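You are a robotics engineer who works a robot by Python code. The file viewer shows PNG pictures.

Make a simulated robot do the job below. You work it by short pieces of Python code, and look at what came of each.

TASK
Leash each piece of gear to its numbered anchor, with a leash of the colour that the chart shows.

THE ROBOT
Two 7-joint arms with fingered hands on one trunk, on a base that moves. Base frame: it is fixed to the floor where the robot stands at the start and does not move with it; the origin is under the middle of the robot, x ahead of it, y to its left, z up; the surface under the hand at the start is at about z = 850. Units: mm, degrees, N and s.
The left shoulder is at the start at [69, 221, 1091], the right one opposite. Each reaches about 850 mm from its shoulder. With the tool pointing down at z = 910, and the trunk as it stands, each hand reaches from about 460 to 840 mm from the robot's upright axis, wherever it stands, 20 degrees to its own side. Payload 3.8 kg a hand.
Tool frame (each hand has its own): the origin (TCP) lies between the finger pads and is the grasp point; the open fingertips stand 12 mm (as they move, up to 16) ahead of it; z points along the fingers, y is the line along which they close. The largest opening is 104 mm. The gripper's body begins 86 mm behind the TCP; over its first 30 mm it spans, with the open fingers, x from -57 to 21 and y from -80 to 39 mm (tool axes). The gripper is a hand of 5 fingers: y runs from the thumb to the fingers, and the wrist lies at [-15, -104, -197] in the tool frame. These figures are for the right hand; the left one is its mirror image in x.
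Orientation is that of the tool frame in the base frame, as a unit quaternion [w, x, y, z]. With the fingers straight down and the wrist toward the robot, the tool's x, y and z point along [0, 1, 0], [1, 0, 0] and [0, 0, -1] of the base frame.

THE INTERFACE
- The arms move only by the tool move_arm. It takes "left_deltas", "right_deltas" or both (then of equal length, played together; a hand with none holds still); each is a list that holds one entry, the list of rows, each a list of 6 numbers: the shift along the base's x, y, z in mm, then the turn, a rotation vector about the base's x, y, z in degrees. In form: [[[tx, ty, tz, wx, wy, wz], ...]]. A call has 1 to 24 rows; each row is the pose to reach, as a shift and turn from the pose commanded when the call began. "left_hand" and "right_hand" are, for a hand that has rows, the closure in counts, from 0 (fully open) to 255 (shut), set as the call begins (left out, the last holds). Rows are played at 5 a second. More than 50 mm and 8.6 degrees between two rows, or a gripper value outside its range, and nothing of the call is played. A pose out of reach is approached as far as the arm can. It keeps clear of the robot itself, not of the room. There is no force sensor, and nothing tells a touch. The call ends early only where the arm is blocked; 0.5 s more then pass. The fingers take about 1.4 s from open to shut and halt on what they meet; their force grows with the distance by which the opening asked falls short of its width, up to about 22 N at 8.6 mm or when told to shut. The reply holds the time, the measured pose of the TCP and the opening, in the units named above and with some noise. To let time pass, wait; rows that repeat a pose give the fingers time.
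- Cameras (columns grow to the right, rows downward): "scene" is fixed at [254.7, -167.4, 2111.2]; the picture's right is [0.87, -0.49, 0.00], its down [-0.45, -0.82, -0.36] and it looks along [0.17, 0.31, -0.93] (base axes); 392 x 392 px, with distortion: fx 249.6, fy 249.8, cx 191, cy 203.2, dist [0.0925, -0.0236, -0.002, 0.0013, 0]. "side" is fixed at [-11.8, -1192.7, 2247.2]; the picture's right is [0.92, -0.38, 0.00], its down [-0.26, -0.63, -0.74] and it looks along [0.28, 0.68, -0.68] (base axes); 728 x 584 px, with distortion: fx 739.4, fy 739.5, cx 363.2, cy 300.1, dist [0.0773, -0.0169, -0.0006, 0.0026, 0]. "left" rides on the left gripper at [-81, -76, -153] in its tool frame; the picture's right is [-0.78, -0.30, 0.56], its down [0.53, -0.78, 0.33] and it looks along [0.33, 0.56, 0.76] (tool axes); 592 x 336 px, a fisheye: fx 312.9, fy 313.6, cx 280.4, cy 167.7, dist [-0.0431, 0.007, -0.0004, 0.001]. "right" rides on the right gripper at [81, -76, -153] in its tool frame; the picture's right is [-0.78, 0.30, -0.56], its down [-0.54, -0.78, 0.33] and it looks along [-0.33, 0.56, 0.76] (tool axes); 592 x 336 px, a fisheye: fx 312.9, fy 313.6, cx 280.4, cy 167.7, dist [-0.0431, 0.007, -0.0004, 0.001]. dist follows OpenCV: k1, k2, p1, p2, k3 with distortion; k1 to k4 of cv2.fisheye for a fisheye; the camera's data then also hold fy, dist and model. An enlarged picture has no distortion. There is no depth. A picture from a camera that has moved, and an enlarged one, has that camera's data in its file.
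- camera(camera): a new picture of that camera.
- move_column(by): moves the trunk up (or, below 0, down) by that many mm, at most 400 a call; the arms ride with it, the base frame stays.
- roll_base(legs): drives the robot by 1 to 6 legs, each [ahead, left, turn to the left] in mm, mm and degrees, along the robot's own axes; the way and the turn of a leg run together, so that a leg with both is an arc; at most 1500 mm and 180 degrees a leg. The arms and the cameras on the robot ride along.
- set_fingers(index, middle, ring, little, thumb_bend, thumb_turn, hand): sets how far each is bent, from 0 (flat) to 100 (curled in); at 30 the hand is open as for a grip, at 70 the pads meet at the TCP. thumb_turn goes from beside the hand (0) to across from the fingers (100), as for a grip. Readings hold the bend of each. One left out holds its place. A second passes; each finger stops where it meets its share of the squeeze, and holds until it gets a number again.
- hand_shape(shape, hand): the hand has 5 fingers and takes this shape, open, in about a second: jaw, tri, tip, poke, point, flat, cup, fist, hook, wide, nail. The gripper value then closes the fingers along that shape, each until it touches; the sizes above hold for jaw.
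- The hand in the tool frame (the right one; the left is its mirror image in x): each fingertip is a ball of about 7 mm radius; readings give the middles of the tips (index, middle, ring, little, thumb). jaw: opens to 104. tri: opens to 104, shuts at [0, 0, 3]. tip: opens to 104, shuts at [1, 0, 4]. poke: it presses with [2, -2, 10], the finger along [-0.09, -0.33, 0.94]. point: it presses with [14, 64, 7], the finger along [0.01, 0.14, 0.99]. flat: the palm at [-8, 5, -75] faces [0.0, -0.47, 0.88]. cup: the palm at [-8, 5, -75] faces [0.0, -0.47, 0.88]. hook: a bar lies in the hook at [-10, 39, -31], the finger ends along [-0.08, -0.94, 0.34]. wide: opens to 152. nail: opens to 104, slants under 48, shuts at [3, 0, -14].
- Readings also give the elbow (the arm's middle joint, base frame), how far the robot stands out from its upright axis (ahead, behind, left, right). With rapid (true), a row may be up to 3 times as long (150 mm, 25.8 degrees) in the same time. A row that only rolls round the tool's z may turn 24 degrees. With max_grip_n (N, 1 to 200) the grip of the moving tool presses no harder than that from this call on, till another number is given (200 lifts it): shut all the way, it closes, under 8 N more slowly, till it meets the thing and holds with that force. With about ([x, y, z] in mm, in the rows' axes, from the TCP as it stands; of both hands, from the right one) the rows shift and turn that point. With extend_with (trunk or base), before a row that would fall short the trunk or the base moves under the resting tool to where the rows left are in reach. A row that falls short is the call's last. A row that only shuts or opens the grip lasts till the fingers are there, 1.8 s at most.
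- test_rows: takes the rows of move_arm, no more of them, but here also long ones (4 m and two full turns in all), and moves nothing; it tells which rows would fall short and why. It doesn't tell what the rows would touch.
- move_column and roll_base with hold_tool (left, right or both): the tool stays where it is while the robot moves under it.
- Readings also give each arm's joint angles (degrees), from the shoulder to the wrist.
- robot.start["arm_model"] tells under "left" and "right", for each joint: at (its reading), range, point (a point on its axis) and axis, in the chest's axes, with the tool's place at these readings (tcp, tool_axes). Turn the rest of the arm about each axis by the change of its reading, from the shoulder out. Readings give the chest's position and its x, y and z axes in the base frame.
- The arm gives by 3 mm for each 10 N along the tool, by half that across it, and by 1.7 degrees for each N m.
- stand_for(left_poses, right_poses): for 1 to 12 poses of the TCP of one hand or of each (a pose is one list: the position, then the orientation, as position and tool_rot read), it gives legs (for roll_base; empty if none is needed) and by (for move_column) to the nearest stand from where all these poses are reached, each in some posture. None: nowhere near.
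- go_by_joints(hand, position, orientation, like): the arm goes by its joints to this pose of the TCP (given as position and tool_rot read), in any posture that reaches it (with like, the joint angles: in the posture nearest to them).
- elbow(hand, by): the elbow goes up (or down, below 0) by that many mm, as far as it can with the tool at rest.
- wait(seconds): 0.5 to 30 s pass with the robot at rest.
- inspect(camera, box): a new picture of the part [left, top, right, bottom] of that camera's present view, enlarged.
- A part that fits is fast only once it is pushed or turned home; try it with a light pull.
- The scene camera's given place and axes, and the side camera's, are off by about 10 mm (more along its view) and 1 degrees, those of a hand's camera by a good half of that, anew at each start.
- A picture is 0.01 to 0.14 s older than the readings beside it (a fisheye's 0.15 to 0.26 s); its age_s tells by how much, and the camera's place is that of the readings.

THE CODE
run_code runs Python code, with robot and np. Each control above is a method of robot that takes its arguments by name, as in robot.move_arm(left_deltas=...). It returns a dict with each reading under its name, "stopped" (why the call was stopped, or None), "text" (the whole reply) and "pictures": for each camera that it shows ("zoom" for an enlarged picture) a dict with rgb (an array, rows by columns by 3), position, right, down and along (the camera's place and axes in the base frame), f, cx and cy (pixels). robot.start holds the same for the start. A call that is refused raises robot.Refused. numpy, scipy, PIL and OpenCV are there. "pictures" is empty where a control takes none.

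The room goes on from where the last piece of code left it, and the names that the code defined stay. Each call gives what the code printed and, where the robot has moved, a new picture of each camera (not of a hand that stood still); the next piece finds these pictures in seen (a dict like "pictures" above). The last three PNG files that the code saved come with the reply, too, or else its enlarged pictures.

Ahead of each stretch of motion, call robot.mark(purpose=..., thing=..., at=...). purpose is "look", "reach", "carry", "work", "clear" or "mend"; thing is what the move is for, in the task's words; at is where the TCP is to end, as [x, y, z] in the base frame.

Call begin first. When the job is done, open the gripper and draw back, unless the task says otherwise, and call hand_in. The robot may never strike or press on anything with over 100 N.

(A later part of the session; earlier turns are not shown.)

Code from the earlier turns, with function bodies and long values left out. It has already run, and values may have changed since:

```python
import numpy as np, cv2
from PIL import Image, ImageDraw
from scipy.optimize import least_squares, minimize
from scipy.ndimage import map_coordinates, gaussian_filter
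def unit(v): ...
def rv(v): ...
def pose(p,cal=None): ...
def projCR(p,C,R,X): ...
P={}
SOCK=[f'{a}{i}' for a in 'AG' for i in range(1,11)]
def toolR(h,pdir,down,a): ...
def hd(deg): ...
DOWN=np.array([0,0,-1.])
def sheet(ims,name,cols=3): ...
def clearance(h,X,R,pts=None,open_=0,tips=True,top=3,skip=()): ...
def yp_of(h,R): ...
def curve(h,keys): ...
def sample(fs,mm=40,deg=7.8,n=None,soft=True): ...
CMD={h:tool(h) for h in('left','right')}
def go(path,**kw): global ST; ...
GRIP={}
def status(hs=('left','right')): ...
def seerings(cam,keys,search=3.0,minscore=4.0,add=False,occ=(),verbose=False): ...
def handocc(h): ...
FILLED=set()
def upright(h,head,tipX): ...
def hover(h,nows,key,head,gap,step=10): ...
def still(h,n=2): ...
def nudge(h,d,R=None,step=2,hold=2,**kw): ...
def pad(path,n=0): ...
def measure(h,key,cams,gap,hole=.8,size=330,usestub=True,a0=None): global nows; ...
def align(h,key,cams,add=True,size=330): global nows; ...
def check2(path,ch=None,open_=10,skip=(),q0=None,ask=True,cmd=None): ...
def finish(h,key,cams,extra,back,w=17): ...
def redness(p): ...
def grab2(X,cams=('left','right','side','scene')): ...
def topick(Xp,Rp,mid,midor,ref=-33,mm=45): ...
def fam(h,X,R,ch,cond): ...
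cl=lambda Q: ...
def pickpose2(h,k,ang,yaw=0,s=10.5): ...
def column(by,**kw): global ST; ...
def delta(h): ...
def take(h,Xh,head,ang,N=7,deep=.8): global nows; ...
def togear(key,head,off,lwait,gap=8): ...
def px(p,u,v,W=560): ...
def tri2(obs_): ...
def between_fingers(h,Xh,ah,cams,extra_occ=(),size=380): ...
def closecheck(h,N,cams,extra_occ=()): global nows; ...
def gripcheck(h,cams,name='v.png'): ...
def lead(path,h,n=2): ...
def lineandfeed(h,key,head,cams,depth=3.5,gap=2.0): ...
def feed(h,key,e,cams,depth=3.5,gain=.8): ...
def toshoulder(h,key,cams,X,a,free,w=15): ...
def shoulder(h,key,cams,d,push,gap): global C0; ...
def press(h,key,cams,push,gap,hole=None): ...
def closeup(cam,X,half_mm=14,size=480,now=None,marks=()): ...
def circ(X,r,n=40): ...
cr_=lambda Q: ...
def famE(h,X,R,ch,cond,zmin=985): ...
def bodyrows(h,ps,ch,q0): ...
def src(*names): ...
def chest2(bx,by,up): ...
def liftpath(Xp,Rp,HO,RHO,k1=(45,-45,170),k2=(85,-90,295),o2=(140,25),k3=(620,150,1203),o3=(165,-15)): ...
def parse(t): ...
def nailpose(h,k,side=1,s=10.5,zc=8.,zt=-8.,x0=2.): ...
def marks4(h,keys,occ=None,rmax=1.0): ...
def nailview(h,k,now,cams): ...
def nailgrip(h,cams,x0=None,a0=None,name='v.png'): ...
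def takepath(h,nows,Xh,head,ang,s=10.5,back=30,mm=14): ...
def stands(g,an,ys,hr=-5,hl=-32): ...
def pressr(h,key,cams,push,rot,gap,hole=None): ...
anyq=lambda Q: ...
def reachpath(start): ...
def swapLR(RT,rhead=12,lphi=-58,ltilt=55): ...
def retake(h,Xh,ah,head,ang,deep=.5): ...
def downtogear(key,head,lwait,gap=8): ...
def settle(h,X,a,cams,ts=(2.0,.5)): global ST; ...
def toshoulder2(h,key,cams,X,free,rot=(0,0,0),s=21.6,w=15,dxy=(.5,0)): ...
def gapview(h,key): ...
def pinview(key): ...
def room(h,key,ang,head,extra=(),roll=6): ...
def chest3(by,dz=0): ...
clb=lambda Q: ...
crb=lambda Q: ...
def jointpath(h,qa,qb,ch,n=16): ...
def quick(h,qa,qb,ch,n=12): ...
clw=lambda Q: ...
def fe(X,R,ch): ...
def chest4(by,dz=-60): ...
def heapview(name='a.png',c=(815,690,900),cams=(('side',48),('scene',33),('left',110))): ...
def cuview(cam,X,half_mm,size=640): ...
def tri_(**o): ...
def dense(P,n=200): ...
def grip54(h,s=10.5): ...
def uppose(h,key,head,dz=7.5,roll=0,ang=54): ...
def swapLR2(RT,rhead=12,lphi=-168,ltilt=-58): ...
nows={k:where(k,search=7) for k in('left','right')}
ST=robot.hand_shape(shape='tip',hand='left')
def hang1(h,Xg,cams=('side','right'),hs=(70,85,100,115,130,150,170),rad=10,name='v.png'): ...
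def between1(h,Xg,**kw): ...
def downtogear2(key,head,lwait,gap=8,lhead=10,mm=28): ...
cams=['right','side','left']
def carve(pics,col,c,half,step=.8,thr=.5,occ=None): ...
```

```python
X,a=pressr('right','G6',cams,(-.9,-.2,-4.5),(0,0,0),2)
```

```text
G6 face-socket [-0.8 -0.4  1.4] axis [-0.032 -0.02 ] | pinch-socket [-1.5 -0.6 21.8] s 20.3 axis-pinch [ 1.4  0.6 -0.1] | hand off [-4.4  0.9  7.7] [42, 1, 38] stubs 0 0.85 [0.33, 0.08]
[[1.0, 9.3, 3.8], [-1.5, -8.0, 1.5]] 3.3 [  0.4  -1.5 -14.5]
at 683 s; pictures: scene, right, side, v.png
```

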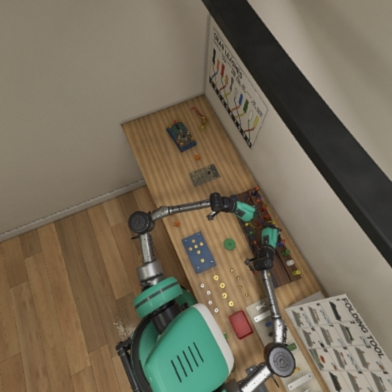

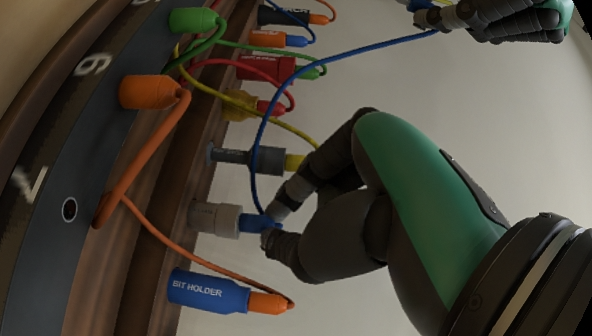

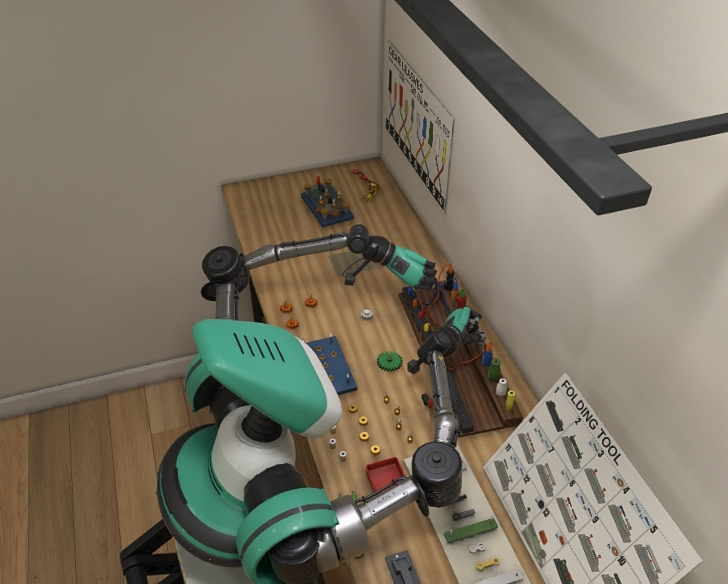

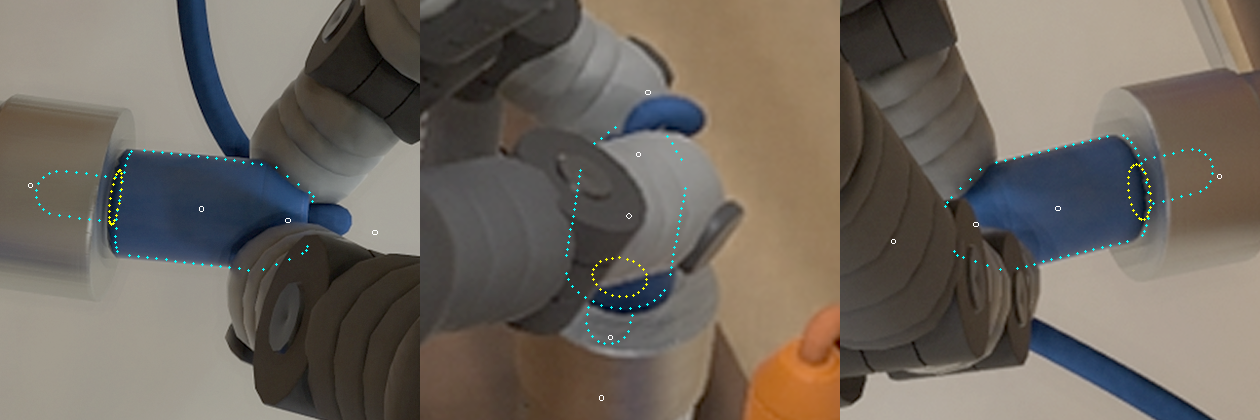

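```python
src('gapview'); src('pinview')
try: gapview('right','G6')
except Exception as ex: print(ex)
```

```text
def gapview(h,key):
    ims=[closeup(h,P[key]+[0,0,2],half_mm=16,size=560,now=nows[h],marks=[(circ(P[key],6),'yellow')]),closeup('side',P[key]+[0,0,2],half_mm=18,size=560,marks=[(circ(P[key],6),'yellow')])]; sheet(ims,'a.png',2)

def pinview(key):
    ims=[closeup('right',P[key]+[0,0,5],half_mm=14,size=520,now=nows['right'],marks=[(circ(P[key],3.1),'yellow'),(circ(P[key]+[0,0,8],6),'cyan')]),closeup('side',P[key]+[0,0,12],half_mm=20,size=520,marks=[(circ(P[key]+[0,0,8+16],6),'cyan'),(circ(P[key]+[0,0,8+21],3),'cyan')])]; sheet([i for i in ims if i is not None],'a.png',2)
at 683 s; pictures: a.png
```

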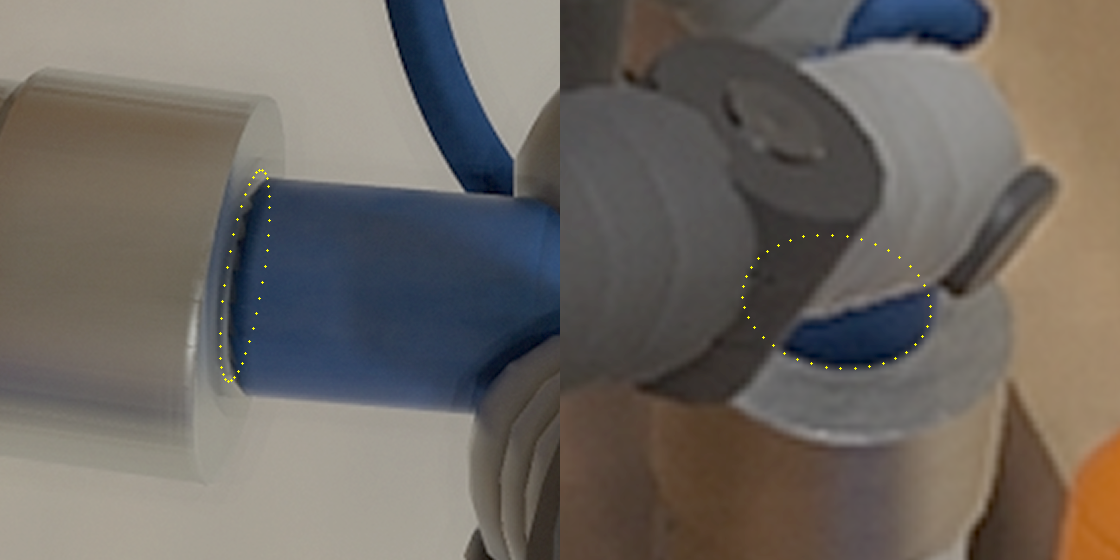

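```python
X,a=finish('right','G6',cams,1.8,(-.3,.8,8),w=17); gapview('right','G6')
```

```text
G6 face-socket [-1.   0.2  1.5] axis [ 0.011 -0.048] | pinch-socket [ 0.4 -0.7 24. ] s 22.4 axis-pinch [-1.6  2.  -0.1] | hand off [-2.2  0.1  1.9] [55, 6, 55] stubs 1 0.85 [3.02, 0.13]
at 686 s; pictures: scene, right, side, v.png, a.png
```

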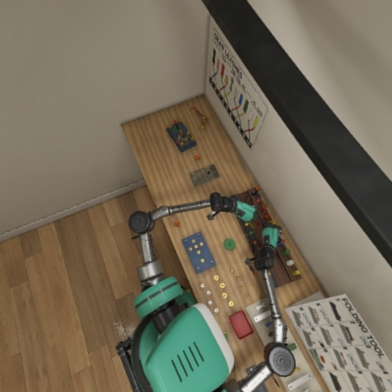

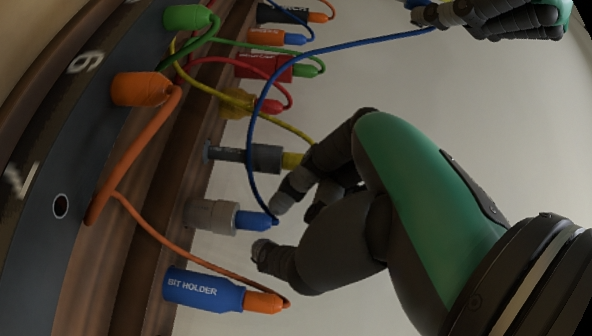

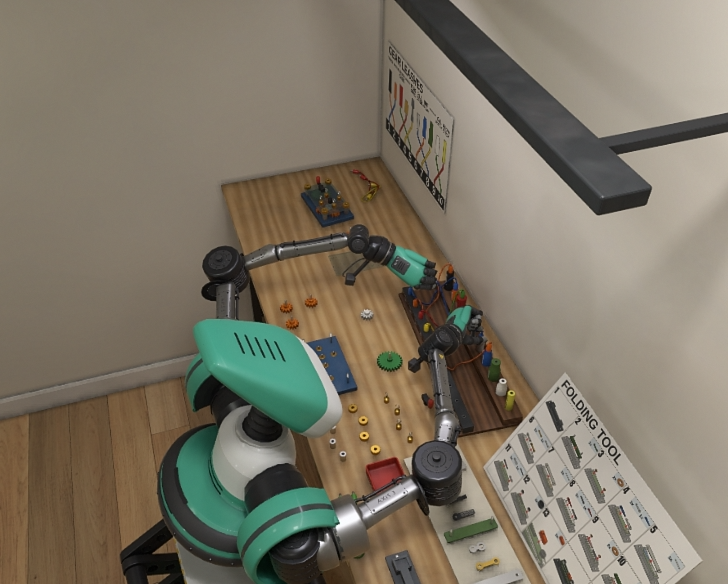

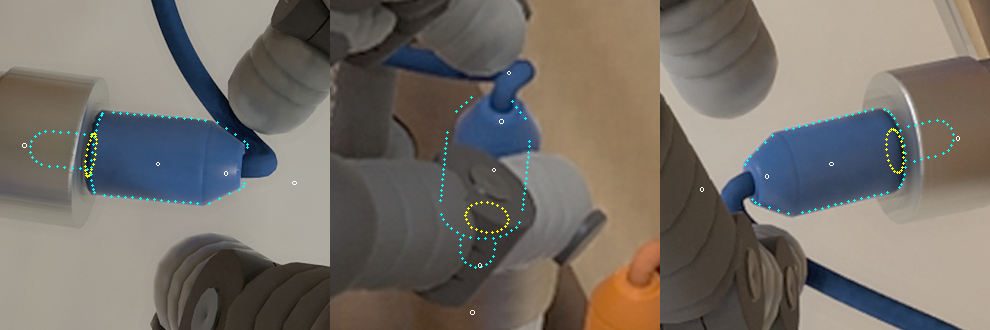

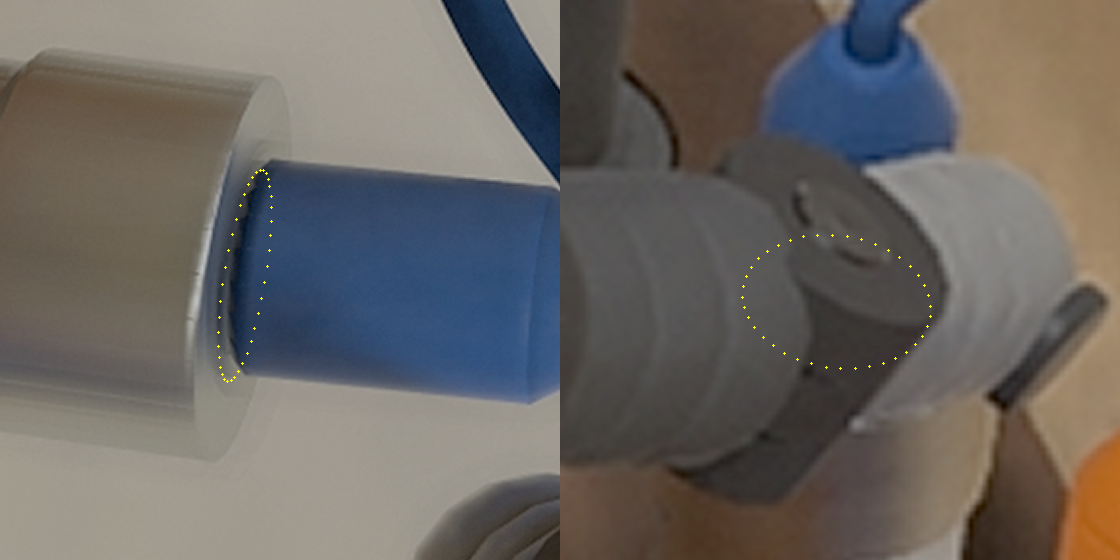

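```python
X,a=measure('right','G6',['right','left'],.5,hole=1.5,usestub=False,size=420)
ims=[closeup('left',P['G6']+[0,0,4],half_mm=16,size=560,now=nows['left'],marks=[(circ(P['G6'],6),'yellow')]),closeup('right',P['G7']+[0,0,2],half_mm=16,size=560,now=nows['right'],marks=[(circ(P['G7'],6),'yellow')])]; sheet(ims,'a.png',2)
code='''
def swapover2(key,head,wait,off,gap=8,gkey=None,whead=8,lag=5):
    """the right hand leaves the gear (up first) for its waiting place, the left (mirrored grip) takes its plug over the anchor"""
    Xr,Rr=CMD['right']; Rw=toolR('right',DOWN,hd(whead),54); wait=np.array(wait,float)
    mid=np.array([Xr[0]-100,(Xr[1]*.62+wait[1]*.38),max(Xr[2]+75,1015)])
    pr=sample({'right':curve('right',[(0,Xr,Rr),(.1,Xr+[-4,1,16],Rr),(.28,Xr+[-20,2,50],Rr),(.62,mid,Rr),(1,wait,Rw)])},mm=30)['right']
    Xt,Rt=upright('left',head,P[key]+[0,0,gap]); Xc=Xt-np.array(off); L0=CMD['left'][0]
    pl=sample({'left':curve('left',[(0,*CMD['left'],-170),(.45,(L0+Xc)/2+[-8,-25,42],Rt),(.78,Xc+[0,8,55],Rt),(1,Xc,Rt)])},mm=26)['left']
    path=pad({'right':pr,'left':[CMD['left']]*max(0,len(pr)-lag)+pl},2); check2(path,open_=4,skip=('p'+gkey,gkey))
    print([round(np.linalg.norm(a[0]-P[gkey]-[0,0,10])) for a in path['left']])
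    return path
'''
open('lib34.py','w').write(code); exec(code)
path=swapover2('A8',14,P['A8']+[-92,-190,121],(-5,4,-.5),gap=10,gkey='G6')
```

```text
G6 face-socket [-0.9  0.2  1.5] axis [ 0.023 -0.05 ] | pinch-socket [ 0.4 -0.7 24. ] s 22.3 axis-pinch [-1.8  2.1 -0.1] | hand off [-2.2  0.1  1.9] [53, 55] stubs 0 0.82 [2.73, 0.12]
right 25 rows; margin 8 at 14 err 0.0 step 12 end q [123, 71, -83, 136, 87, -42, -42] elbow [266.0, -787.0, 1057.0] clear ((11.1, 'pG7', 'thumbIP'), 0) body 88
left 25 rows; margin 15 at 22 err 0.0 step 12 end q [-43, 123, 60, 129, 33, -38, 18] elbow [306.0, 154.0, 1098.0] clear ((30.1, 'bar', 'thumbIP'), 22) body 146
between arms ((46.1, 'indexPIP', 'indexMCP'), 1)
robot: every row is in reach
[183, 183, 183, 183, 183, 183, 183, 183, 183, 183, 176, 162, 151, 142, 136, 135, 136, 140, 145, 149, 147, 146, 146, 146, 146]
at 686 s; pictures: scene, side, v.png, a.png
```

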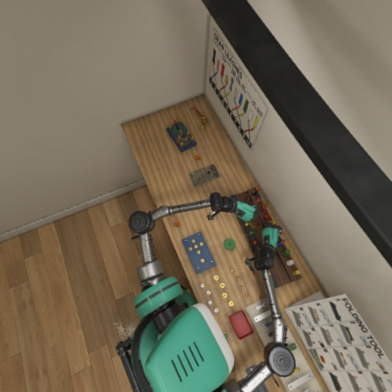

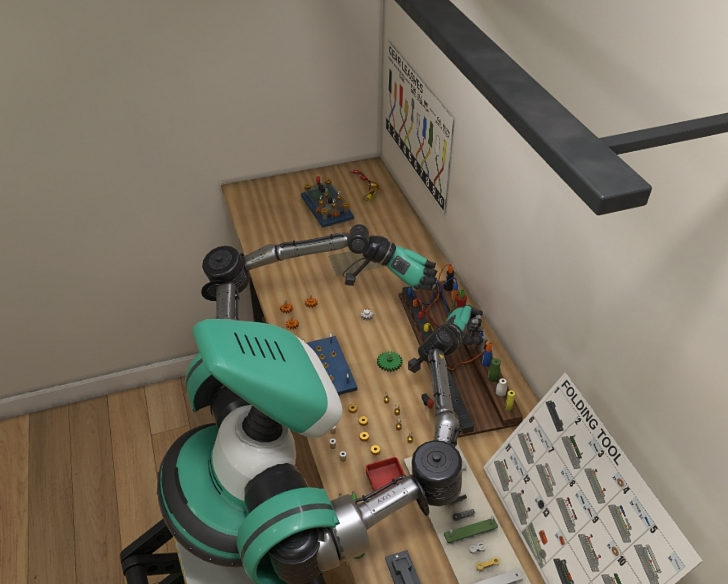

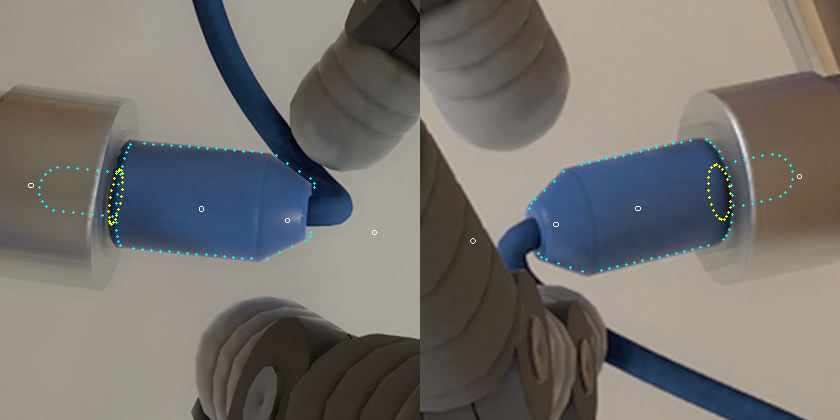

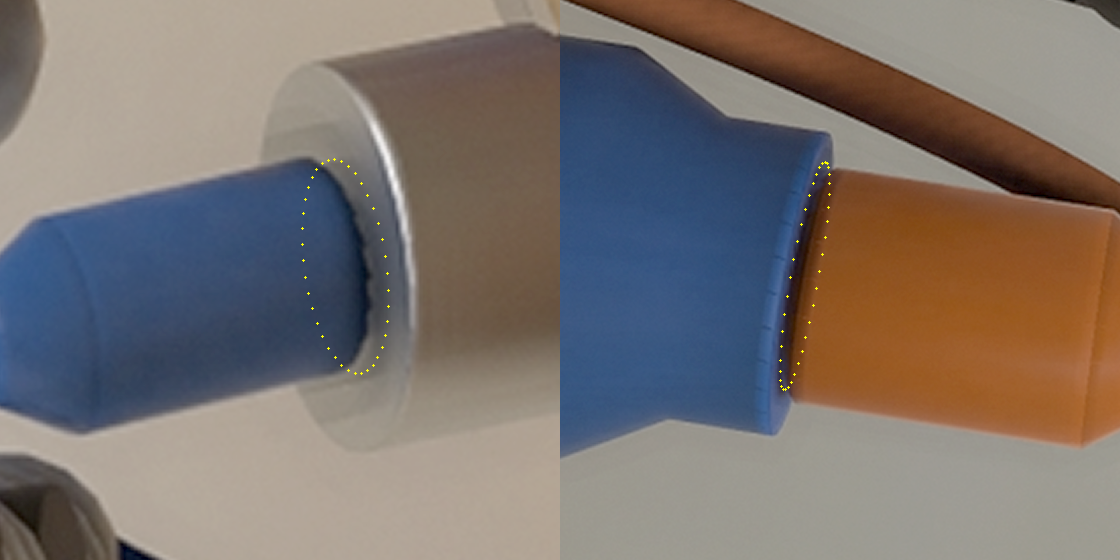

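```python
path=swapover2('A8',14,np.array([572,-385,990.]),(-5,4,-.5),gap=10,gkey='G6')
robot.mark(purpose='carry',thing='blue leash plug to anchor 8',at=path['left'][-1][0].round(0).tolist())
go(path); status(); cams=['left','side','right']; HEAD=14
e=align('left','A8',cams,size=420)
```

```text
right 24 rows; margin 11 at 13 err 0.0 step 14 end q [121, 71, -85, 133, 88, -40, -46] elbow [270.0, -786.0, 1054.0] clear ((11.5, 'pG7', 'thumbIP'), 0) body 106
left 24 rows; margin 15 at 21 err 0.0 step 12 end q [-43, 123, 60, 129, 33, -38, 18] elbow [306.0, 154.0, 1098.0] clear ((30.1, 'bar', 'thumbIP'), 21) body 146
between arms ((45.0, 'indexPIP', 'indexMCP'), 1)
robot: every row is in reach
[183, 183, 183, 183, 183, 183, 183, 183, 183, 176, 162, 151, 142, 136, 135, 136, 140, 145, 149, 147, 146, 146, 146, 146]
left cmd [ 643.3 -190.   911.5] read off [-3.2  2.7  2.8] [-0.2  0.2 -0.2] cam off [-3.1  4.   1.8] [-0.1 -0.1 -0.2] w 7.1 q [-43, 122, 60, 129, 34, -38, 17] elbow [300, 156, 1096]
right cmd [ 572. -385.  990.] read off [-2.9 -3.   2.5] [-0.7 -0.2 -0.6] cam off [-2.7 -2.6  3.4] [-0.5  0.1 -0.6] w 17.9 q [121, 71, -84, 133, 87, -42, -45] elbow [270, -787, 1055]
left located: off command [-4.   5.   1.6] [-0.21  0.04 -0.16] | camera place moved by [-0.93  1.04 -0.25 -0.07  0.15 -0.  ] | marks 4 [0.08 0.03 0.03 0.07]
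left plug s 10.0 axis at [-0.1  1.5  3.3] angle 53.2 skew -4.8 [61, 6, 32] 0.68 [0.34, 0.03] | tip-socket [ 1.01  1.14 11.87] [ 0.012 -0.012]
at 691 s; pictures: scene, right, left, side, v.png
```

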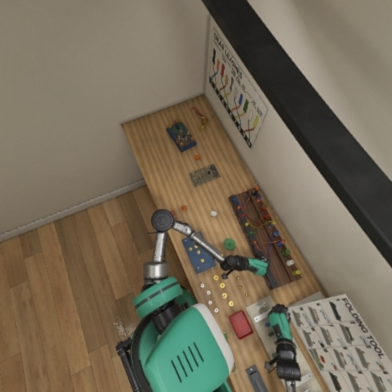

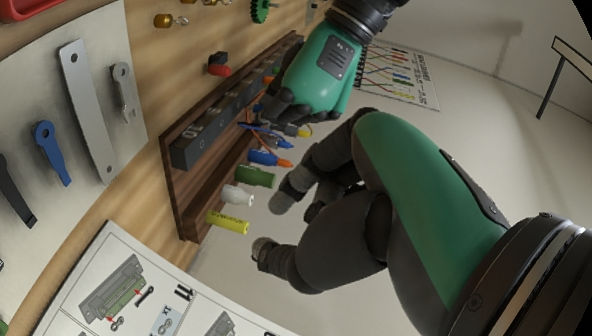

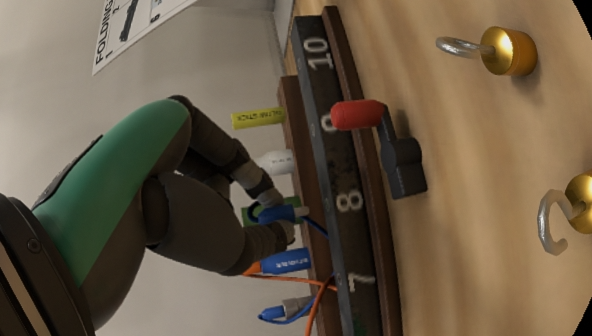

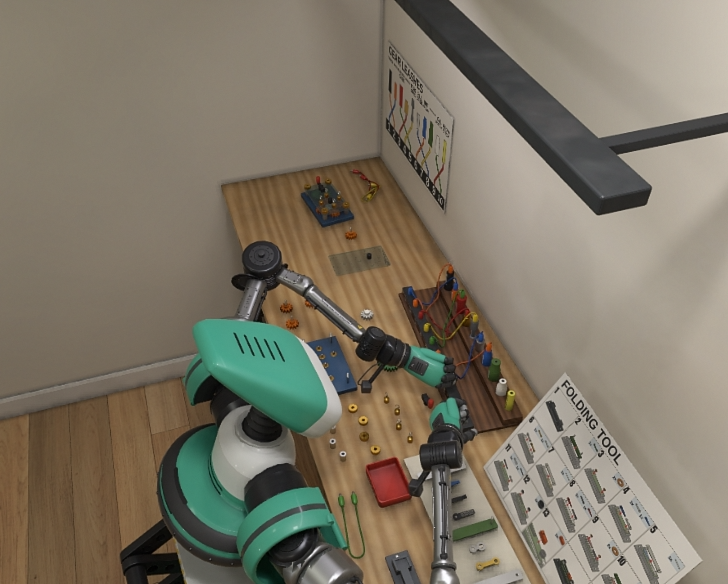

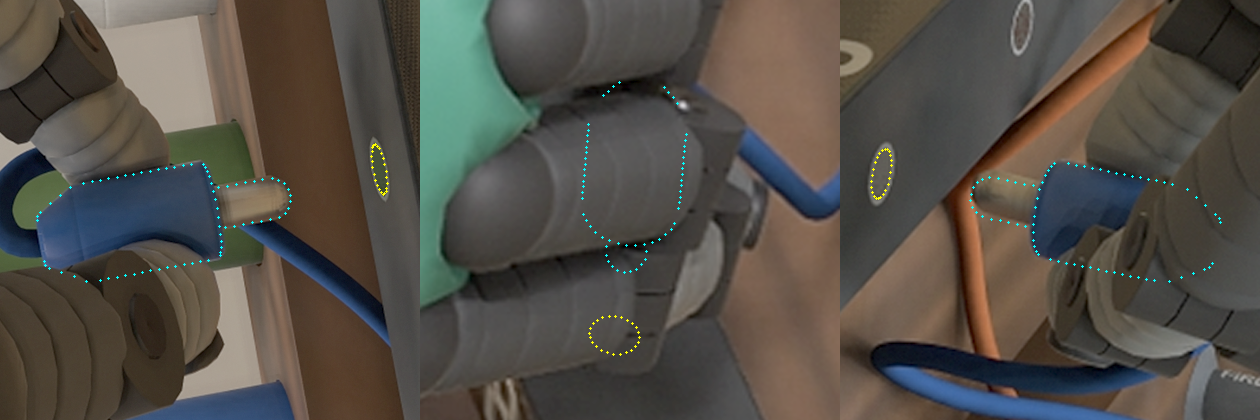

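```python
cams=['left','right']
hover('left',nows,'A8',HEAD,2.6,step=6)
e=align('left','A8',cams,size=480)
```

```text
left located: off command [-4.7  4.7 -0.6] [-0.32  0.18  0.24] | camera place moved by [-0.16 -0.48  0.43 -0.09  0.08  0.03] | marks 4 [0.06 0.03 0.02 0.03]
left plug s 10.2 axis at [-0.1  1.6  3.5] angle 55.8 skew -5.7 [61, 45] 0.81 [0.78, 0.05] | tip-socket [-1.54 -0.33  0.16] [-0.051 -0.001]
at 692 s; pictures: scene, left, side, v.png
```

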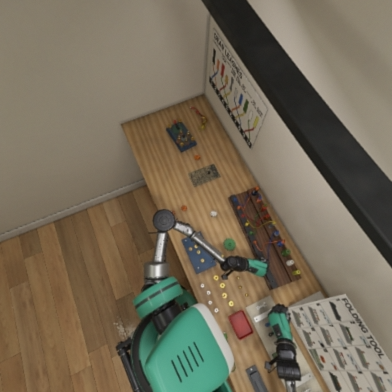

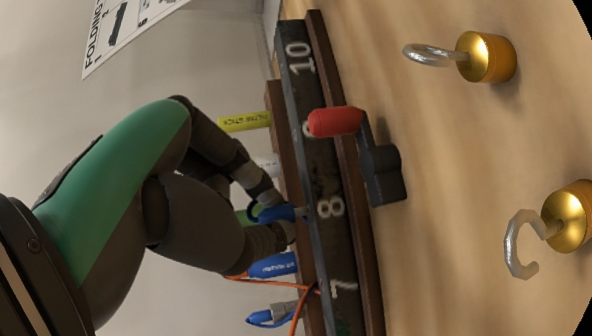

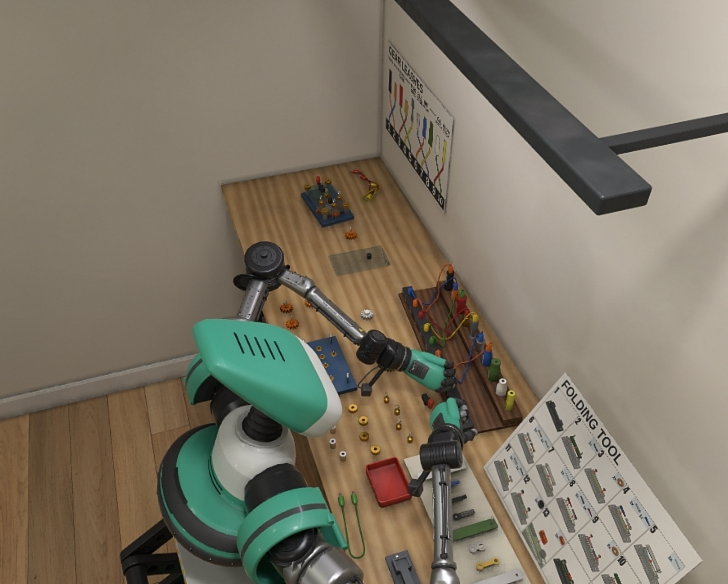

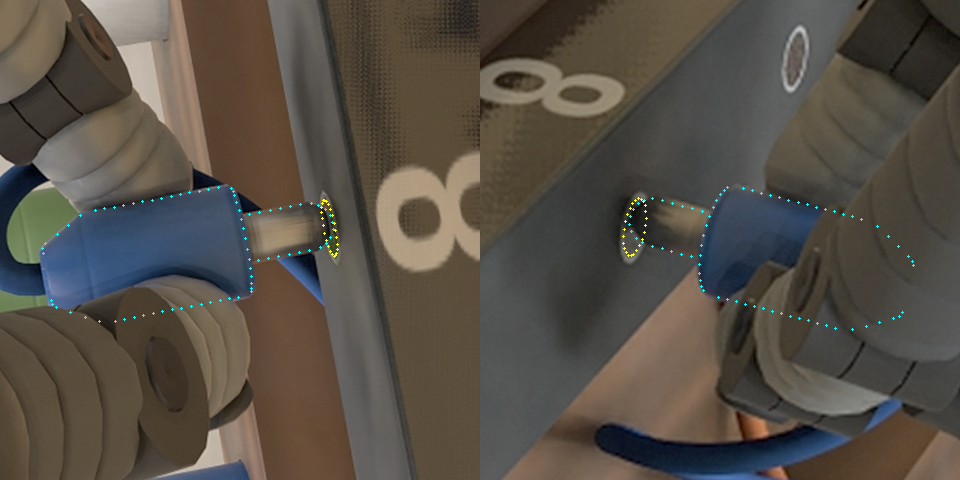

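```python
hover('left',nows,'A8',HEAD,.6,step=6)
e=align('left','A8',cams,size=480)
```

```text
left located: off command [-5.   3.5  0.8] [-0.35  0.24  0.07] | camera place moved by [ 0.02 -1.02  0.03 -0.06  0.08  0.01] | marks 0 []
left plug s 10.9 axis at [-1.1  1.5  2. ] angle 55.7 skew -7.0 [44, 40] 0.95 [6.85, -0.06] | tip-socket [-2.17 -1.21  1.37] [-0.007  0.023]
at 693 s; pictures: scene, side, v.png
```

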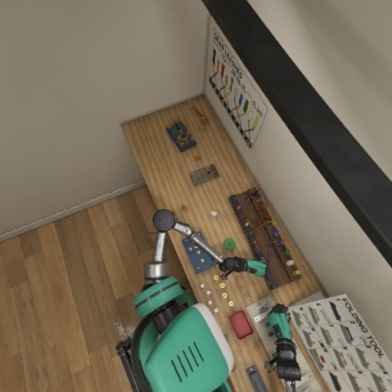

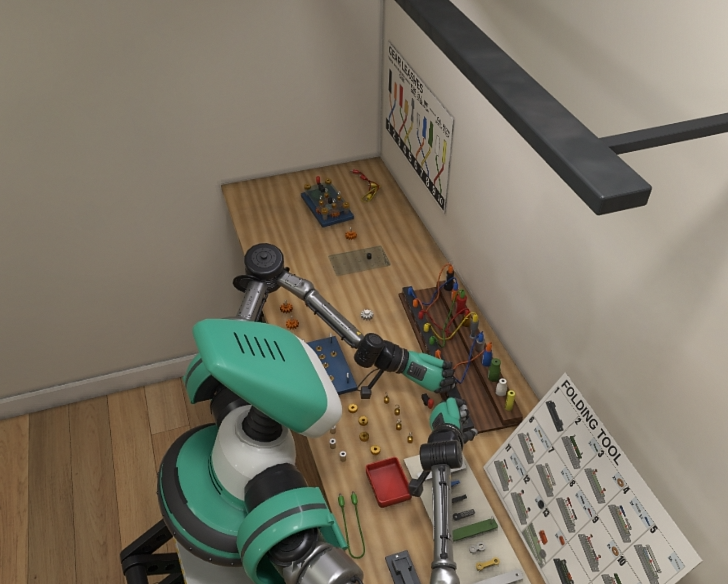

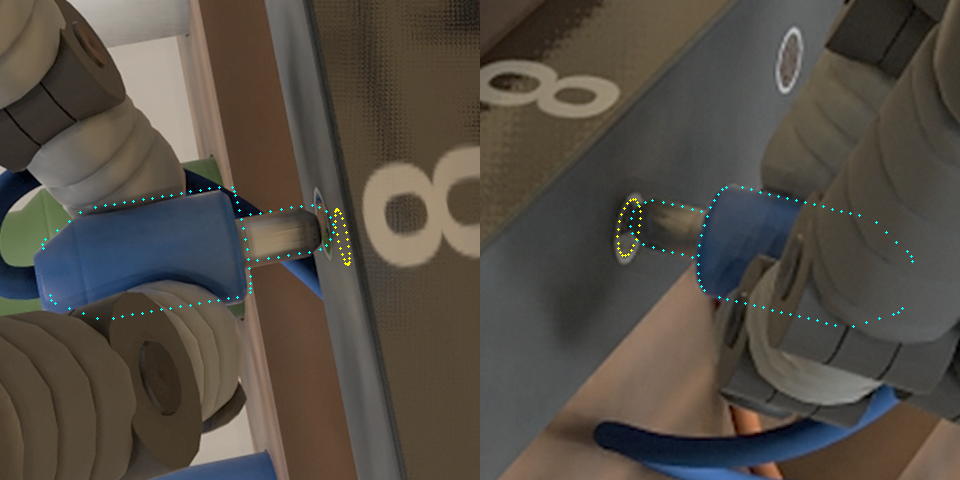

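```python
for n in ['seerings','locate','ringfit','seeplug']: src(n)
p=robot.camera(camera='left')['pictures']['left']; Image.fromarray(p['rgb']).resize((1184,672),Image.BICUBIC).save('b.png')
```

```text
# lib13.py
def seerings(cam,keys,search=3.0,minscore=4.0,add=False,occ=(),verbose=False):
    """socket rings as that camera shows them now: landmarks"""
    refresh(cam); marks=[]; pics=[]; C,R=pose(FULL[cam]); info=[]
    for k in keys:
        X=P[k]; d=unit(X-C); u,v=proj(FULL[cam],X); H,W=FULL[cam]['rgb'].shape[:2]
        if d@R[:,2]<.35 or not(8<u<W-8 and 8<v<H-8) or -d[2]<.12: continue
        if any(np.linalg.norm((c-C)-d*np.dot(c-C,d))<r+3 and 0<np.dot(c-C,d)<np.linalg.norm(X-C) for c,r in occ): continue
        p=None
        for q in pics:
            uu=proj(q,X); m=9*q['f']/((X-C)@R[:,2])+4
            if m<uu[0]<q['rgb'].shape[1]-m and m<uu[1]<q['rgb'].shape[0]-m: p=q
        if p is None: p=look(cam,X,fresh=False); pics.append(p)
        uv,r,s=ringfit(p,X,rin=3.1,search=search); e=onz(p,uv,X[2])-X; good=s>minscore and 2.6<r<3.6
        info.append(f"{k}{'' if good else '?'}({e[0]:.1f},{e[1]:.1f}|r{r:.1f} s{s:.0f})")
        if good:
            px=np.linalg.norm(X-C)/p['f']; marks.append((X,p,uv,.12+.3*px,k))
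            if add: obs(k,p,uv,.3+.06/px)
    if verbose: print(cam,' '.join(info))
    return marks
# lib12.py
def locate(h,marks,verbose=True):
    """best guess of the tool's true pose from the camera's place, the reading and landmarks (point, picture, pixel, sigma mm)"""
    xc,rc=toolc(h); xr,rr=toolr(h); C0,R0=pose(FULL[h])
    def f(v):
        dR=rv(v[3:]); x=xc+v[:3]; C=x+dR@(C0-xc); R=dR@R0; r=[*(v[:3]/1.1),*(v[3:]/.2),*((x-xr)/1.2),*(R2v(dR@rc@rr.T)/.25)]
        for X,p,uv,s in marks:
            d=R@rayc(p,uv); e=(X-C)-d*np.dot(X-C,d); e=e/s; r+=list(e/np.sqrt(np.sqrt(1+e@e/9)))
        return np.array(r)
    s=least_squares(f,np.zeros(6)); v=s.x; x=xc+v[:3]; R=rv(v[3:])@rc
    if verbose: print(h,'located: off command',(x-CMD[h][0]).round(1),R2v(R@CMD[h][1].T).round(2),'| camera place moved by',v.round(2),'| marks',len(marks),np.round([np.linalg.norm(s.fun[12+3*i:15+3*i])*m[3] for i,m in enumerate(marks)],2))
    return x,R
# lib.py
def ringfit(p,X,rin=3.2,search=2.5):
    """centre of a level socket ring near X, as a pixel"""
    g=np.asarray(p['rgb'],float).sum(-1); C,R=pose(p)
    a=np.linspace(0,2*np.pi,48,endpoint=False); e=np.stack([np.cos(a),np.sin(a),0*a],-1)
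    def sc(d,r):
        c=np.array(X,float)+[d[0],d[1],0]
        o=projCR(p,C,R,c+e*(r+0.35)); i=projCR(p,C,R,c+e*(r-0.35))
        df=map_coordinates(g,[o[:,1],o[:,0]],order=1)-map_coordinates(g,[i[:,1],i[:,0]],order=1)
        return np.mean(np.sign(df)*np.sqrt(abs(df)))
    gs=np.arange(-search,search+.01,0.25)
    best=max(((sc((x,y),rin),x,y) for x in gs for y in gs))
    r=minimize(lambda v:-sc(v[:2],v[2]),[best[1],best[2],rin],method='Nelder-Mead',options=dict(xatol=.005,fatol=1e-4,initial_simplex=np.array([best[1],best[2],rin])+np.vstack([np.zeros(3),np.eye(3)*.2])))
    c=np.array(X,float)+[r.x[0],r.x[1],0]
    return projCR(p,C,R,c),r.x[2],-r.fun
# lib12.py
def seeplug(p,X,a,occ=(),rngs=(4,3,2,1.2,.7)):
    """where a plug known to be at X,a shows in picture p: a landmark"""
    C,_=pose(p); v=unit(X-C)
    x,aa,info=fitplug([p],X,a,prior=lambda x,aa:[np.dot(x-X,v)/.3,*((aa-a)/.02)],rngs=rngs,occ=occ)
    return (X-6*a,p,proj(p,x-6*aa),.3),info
at 693 s; pictures: b.png
```

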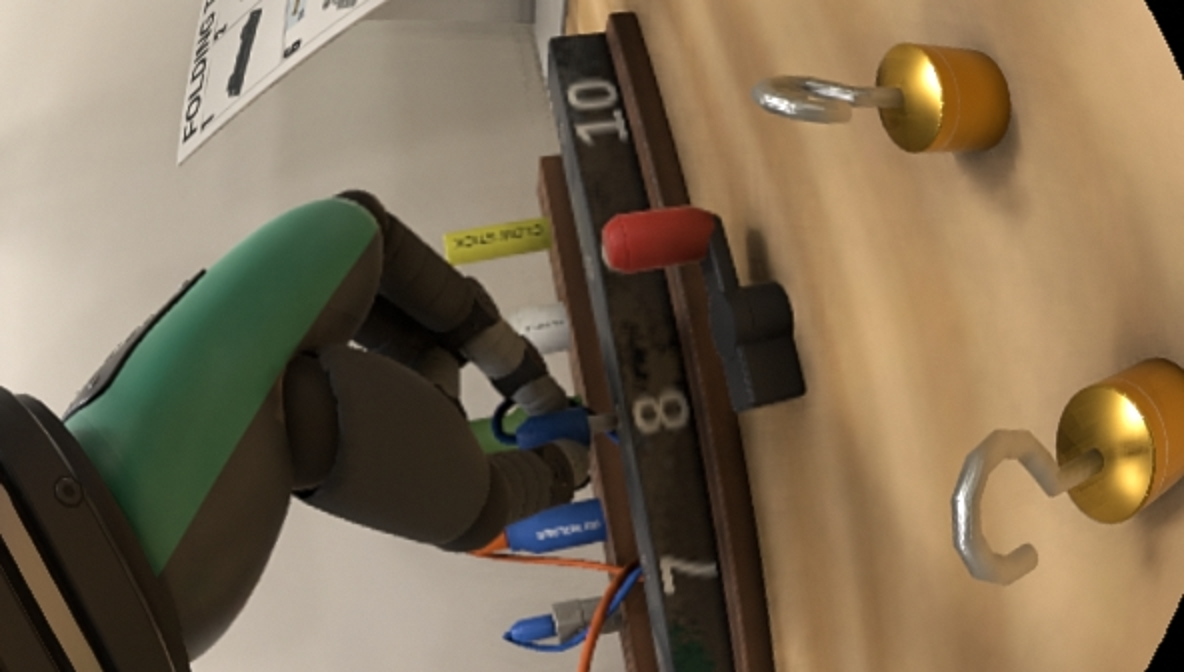

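```python
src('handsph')
X0,R0=CMD['left']; off=np.array([-4.8,4.5,-.3]); print('yp',np.round(yp_of('left',R0),1),'y axis',R0[:,1].round(3),'cam',(X0+off+R0@[-81,-76,-153]).round(0))
for dz,pitch,rl in((0,0,0),(-4,0,0),(10,0,0),(2,0,2),(2,4,2),(2,6,2)):
    R=rv(hd(HEAD+90)*pitch)@rv(-hd(HEAD)*rl)@R0; X=X0+off+[0,0,dz]
    print(dz,pitch,rl,np.round(yp_of('left',R),1),R[:,1].round(2),(X+R@[-81,-76,-153]).round(0),clearance('left',X,R,open_=0,skip=('bar','board'),top=3))
```

```text
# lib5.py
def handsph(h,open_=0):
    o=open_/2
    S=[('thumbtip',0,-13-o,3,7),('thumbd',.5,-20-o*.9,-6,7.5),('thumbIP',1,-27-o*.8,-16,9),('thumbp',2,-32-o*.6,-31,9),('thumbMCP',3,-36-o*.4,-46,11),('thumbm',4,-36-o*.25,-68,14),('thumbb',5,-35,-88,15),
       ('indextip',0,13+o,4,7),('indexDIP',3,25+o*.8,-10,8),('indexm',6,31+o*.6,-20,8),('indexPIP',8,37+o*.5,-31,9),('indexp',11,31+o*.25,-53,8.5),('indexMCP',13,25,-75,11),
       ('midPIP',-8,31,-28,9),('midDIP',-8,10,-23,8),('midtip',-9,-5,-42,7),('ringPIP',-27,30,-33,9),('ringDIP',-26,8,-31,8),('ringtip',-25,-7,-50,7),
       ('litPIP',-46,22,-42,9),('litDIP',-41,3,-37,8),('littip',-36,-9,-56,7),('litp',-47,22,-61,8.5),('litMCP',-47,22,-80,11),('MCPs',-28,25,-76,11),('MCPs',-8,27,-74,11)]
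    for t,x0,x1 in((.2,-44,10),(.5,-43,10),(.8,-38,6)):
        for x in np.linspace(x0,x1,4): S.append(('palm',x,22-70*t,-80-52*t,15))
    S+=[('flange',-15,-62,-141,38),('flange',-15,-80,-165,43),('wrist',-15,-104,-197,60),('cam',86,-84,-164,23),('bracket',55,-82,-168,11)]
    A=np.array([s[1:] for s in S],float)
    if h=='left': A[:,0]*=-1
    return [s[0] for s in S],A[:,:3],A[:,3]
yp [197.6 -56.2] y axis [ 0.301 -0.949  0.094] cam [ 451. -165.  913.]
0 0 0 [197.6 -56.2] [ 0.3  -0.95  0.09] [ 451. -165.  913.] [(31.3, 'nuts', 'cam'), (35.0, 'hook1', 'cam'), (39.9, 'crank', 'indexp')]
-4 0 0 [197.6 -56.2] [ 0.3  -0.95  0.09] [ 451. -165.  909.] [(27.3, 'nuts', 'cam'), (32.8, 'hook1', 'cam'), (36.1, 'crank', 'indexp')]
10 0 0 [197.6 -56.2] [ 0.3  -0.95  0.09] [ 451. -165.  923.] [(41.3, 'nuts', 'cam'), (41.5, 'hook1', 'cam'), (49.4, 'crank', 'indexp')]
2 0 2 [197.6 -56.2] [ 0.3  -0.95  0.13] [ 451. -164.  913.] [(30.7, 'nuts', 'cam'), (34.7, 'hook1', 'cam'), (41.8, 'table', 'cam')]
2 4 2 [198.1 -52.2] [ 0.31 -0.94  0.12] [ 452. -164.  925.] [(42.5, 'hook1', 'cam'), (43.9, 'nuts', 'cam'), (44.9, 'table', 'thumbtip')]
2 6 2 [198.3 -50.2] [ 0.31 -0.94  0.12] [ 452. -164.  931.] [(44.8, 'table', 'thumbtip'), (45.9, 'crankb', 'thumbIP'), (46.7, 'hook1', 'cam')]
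at 693 s; pictures: none, as the robot has not moved
```

```python
code='''
def ringfit(p,X,rin=3.2,search=2.5):
    """centre of a level socket ring near X, as a pixel; the search runs across the line of sight"""
    g=np.asarray(p['rgb'],float).sum(-1); C,R=pose(p); X=np.array(X,float); v=unit(X-C); u=unit(np.cross(v,[0,0,1])); w=np.cross(u,v); el=abs(v[2])
    a=np.linspace(0,2*np.pi,48,endpoint=False); e=np.stack([np.cos(a),np.sin(a),0*a],-1)
    def sc(d,r):
        c=X+d[0]*u+d[1]*w
        o=projCR(p,C,R,c+e*(r+0.35)); i=projCR(p,C,R,c+e*(r-0.35))
        df=map_coordinates(g,[o[:,1],o[:,0]],order=1)-map_coordinates(g,[i[:,1],i[:,0]],order=1)
        return np.mean(np.sign(df)*np.sqrt(abs(df)))
    gs=np.arange(-search,search+.01,0.25); sy=max(search*el,min(search,3.)); gy=np.arange(-sy,sy+.01,max(.1,.25*el))
    D=np.stack(np.meshgrid(gs,gy,indexing='ij'),-1).reshape(-1,2); c=X+D[:,:1]*u+D[:,1:]*w
    o=projCR(p,C,R,c[:,None]+e*(rin+.35)); i=projCR(p,C,R,c[:,None]+e*(rin-.35))
    df=map_coordinates(g,[o[...,1],o[...,0]],order=1)-map_coordinates(g,[i[...,1],i[...,0]],order=1); b=D[np.mean(np.sign(df)*np.sqrt(abs(df)),1).argmax()]
    r=minimize(lambda q:-sc(q[:2],q[2]),[b[0],b[1],rin],method='Nelder-Mead',options=dict(xatol=.005,fatol=1e-4,initial_simplex=np.array([b[0],b[1],rin])+np.vstack([np.zeros(3),np.diag([.2,.2*max(el,.3),.2])])))
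    return projCR(p,C,R,X+r.x[0]*u+r.x[1]*w),r.x[2],-r.fun
'''
open('lib35.py','w').write(code); exec(code)
m=seerings('left',[k for k in SOCK if k not in FILLED],search=4,occ=handocc('left')+handocc('right'),verbose=True)
m=seerings('right',[k for k in SOCK if k not in FILLED],search=4,occ=handocc('left')+handocc('right'),verbose=True)
a_=unit([-np.sin(np.radians(55.3)),-np.sin(np.radians(5.5)),np.cos(np.radians(55.3))]); GRIP['left']=(np.array([-.1,1.55,3.4])+10.1*a_,a_)
e=align('left','A8',cams,size=480,add=False)
```

```text
left A7(12.6,0.3|r3.1 s12) A8?(11.5,-2.6|r3.3 s7) A9(10.2,-5.1|r3.1 s10) A10(8.9,-7.0|r3.1 s11)
right A7(1.1,-0.4|r3.1 s13) A8?(0.8,-0.9|r3.1 s6) A9(0.7,-1.0|r3.2 s14) A10(0.3,-1.3|r3.2 s17) G8(1.8,-0.4|r3.1 s8) G9(1.0,-1.1|r3.4 s14) G10(-0.2,-1.7|r3.3 s12)
left located: off command [-5.4  5.4 -0.9] [-0.39  0.26  0.08] | camera place moved by [-0.32  0.89 -1.71 -0.09  0.1   0.03] | marks 3 [0.09 0.05 0.03]
left plug s 10.2 axis at [-0.   1.8  3.6] angle 56.2 skew -5.6 [61, 41] 0.85 [1.79, 0.05] | tip-socket [-0.64  0.44  0.31] [-0.007 -0.004]
at 693 s; pictures: v.png
```

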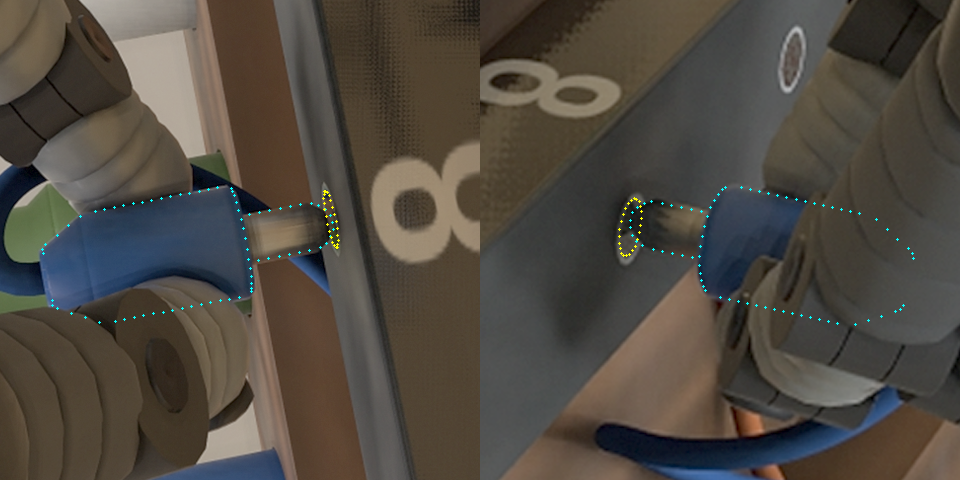

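```python
free=nows['left'][0]-CMD['left'][0]
X,a=feed('left','A8',np.array([-.7,.6,.4]),cams,depth=3.8,gain=1.0)
ims=[closeup(c,P['A8']+[0,0,5],half_mm=14,size=520,now=nows[c],marks=[(circ(P['A8'],3.1),'yellow')]) for c in cams]; sheet(ims,'a.png',2)
```

```text
A8 face-socket [ 0.6 -0.3  8.5] axis [ 0.018 -0.012] | pinch-socket [ 0.3  0.6 18.1] s 9.6 axis-pinch [ 0.1 -0.8  0. ] | hand off [-4.7  5.2  0.7] [41, 21] stubs 0 0.76 [0.92, 0.04]
at 694 s; pictures: scene, left, side, v.png, a.png
```

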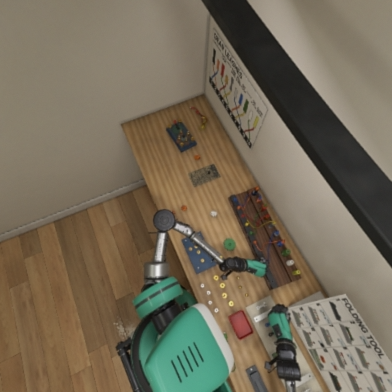

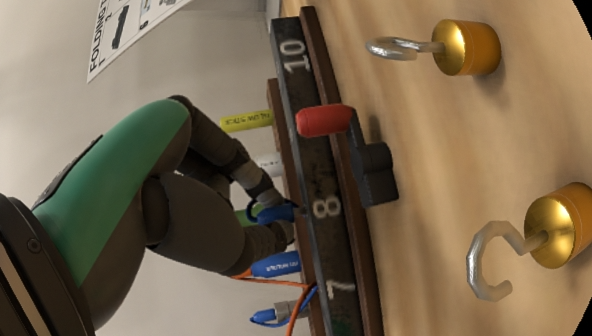

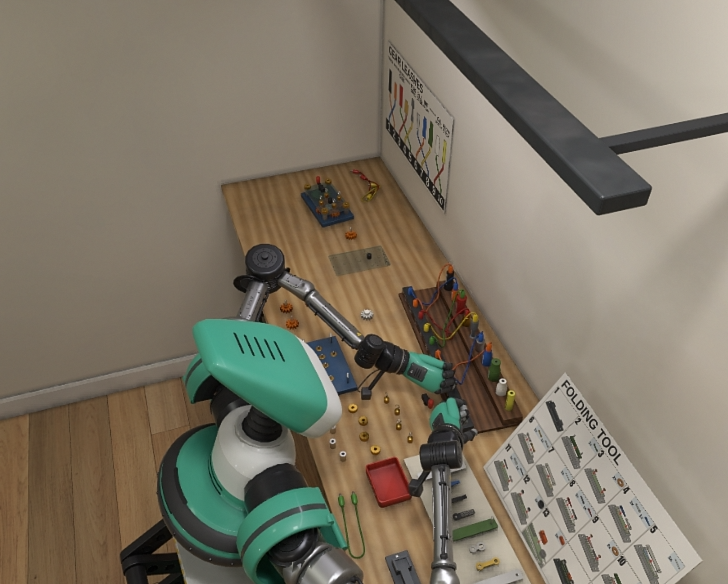

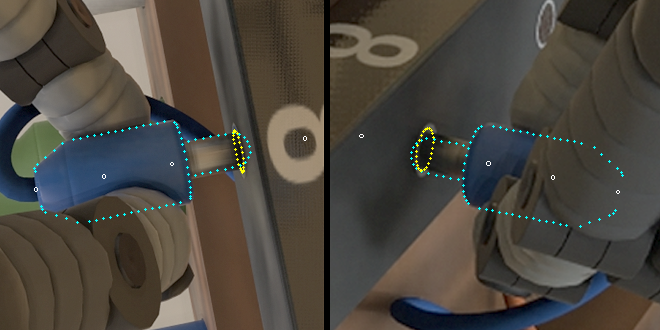

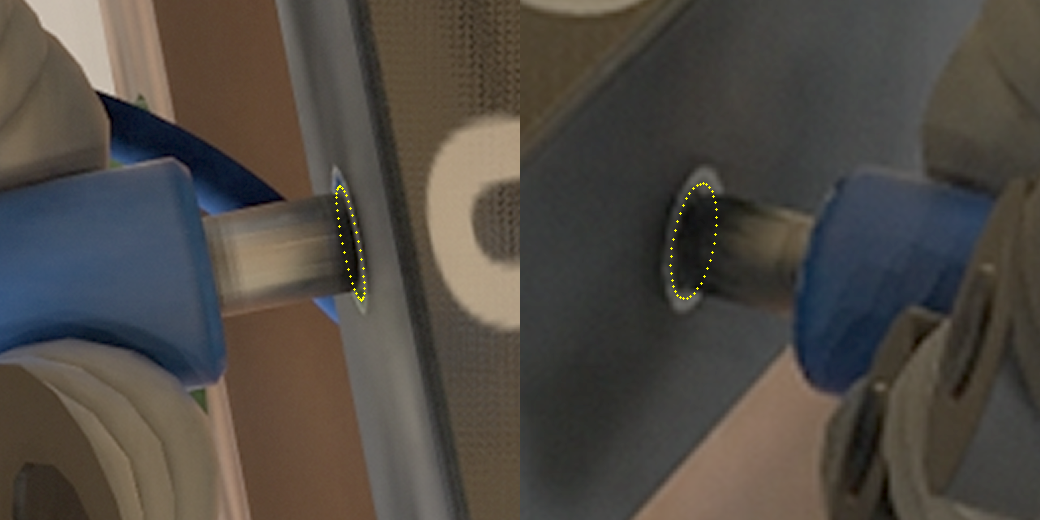

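```python
X,a=toshoulder2('left','A8',cams,X,free,rot=-hd(HEAD)*2.8+hd(HEAD+90)*2.5,dxy=(0,0)); print(ST['left_fingertips'][::4])
```

```text
up [ 0.3 -0.8 12.8]
A8 face-socket [1.1 0.  8.2] axis [-0.063 -0.013] | pinch-socket [ 0.2 -1.  30.3] s 22.1 axis-pinch [ 2.3  1.3 -0.2] | hand off [-5.1  4.4 -0.6] [55, 55] stubs 0 0.7 [-1.83, 0.04]
[[0.1, 14.9, 4.3], [-0.8, -16.2, 2.8]]
at 697 s; pictures: scene, left, side, v.png
```

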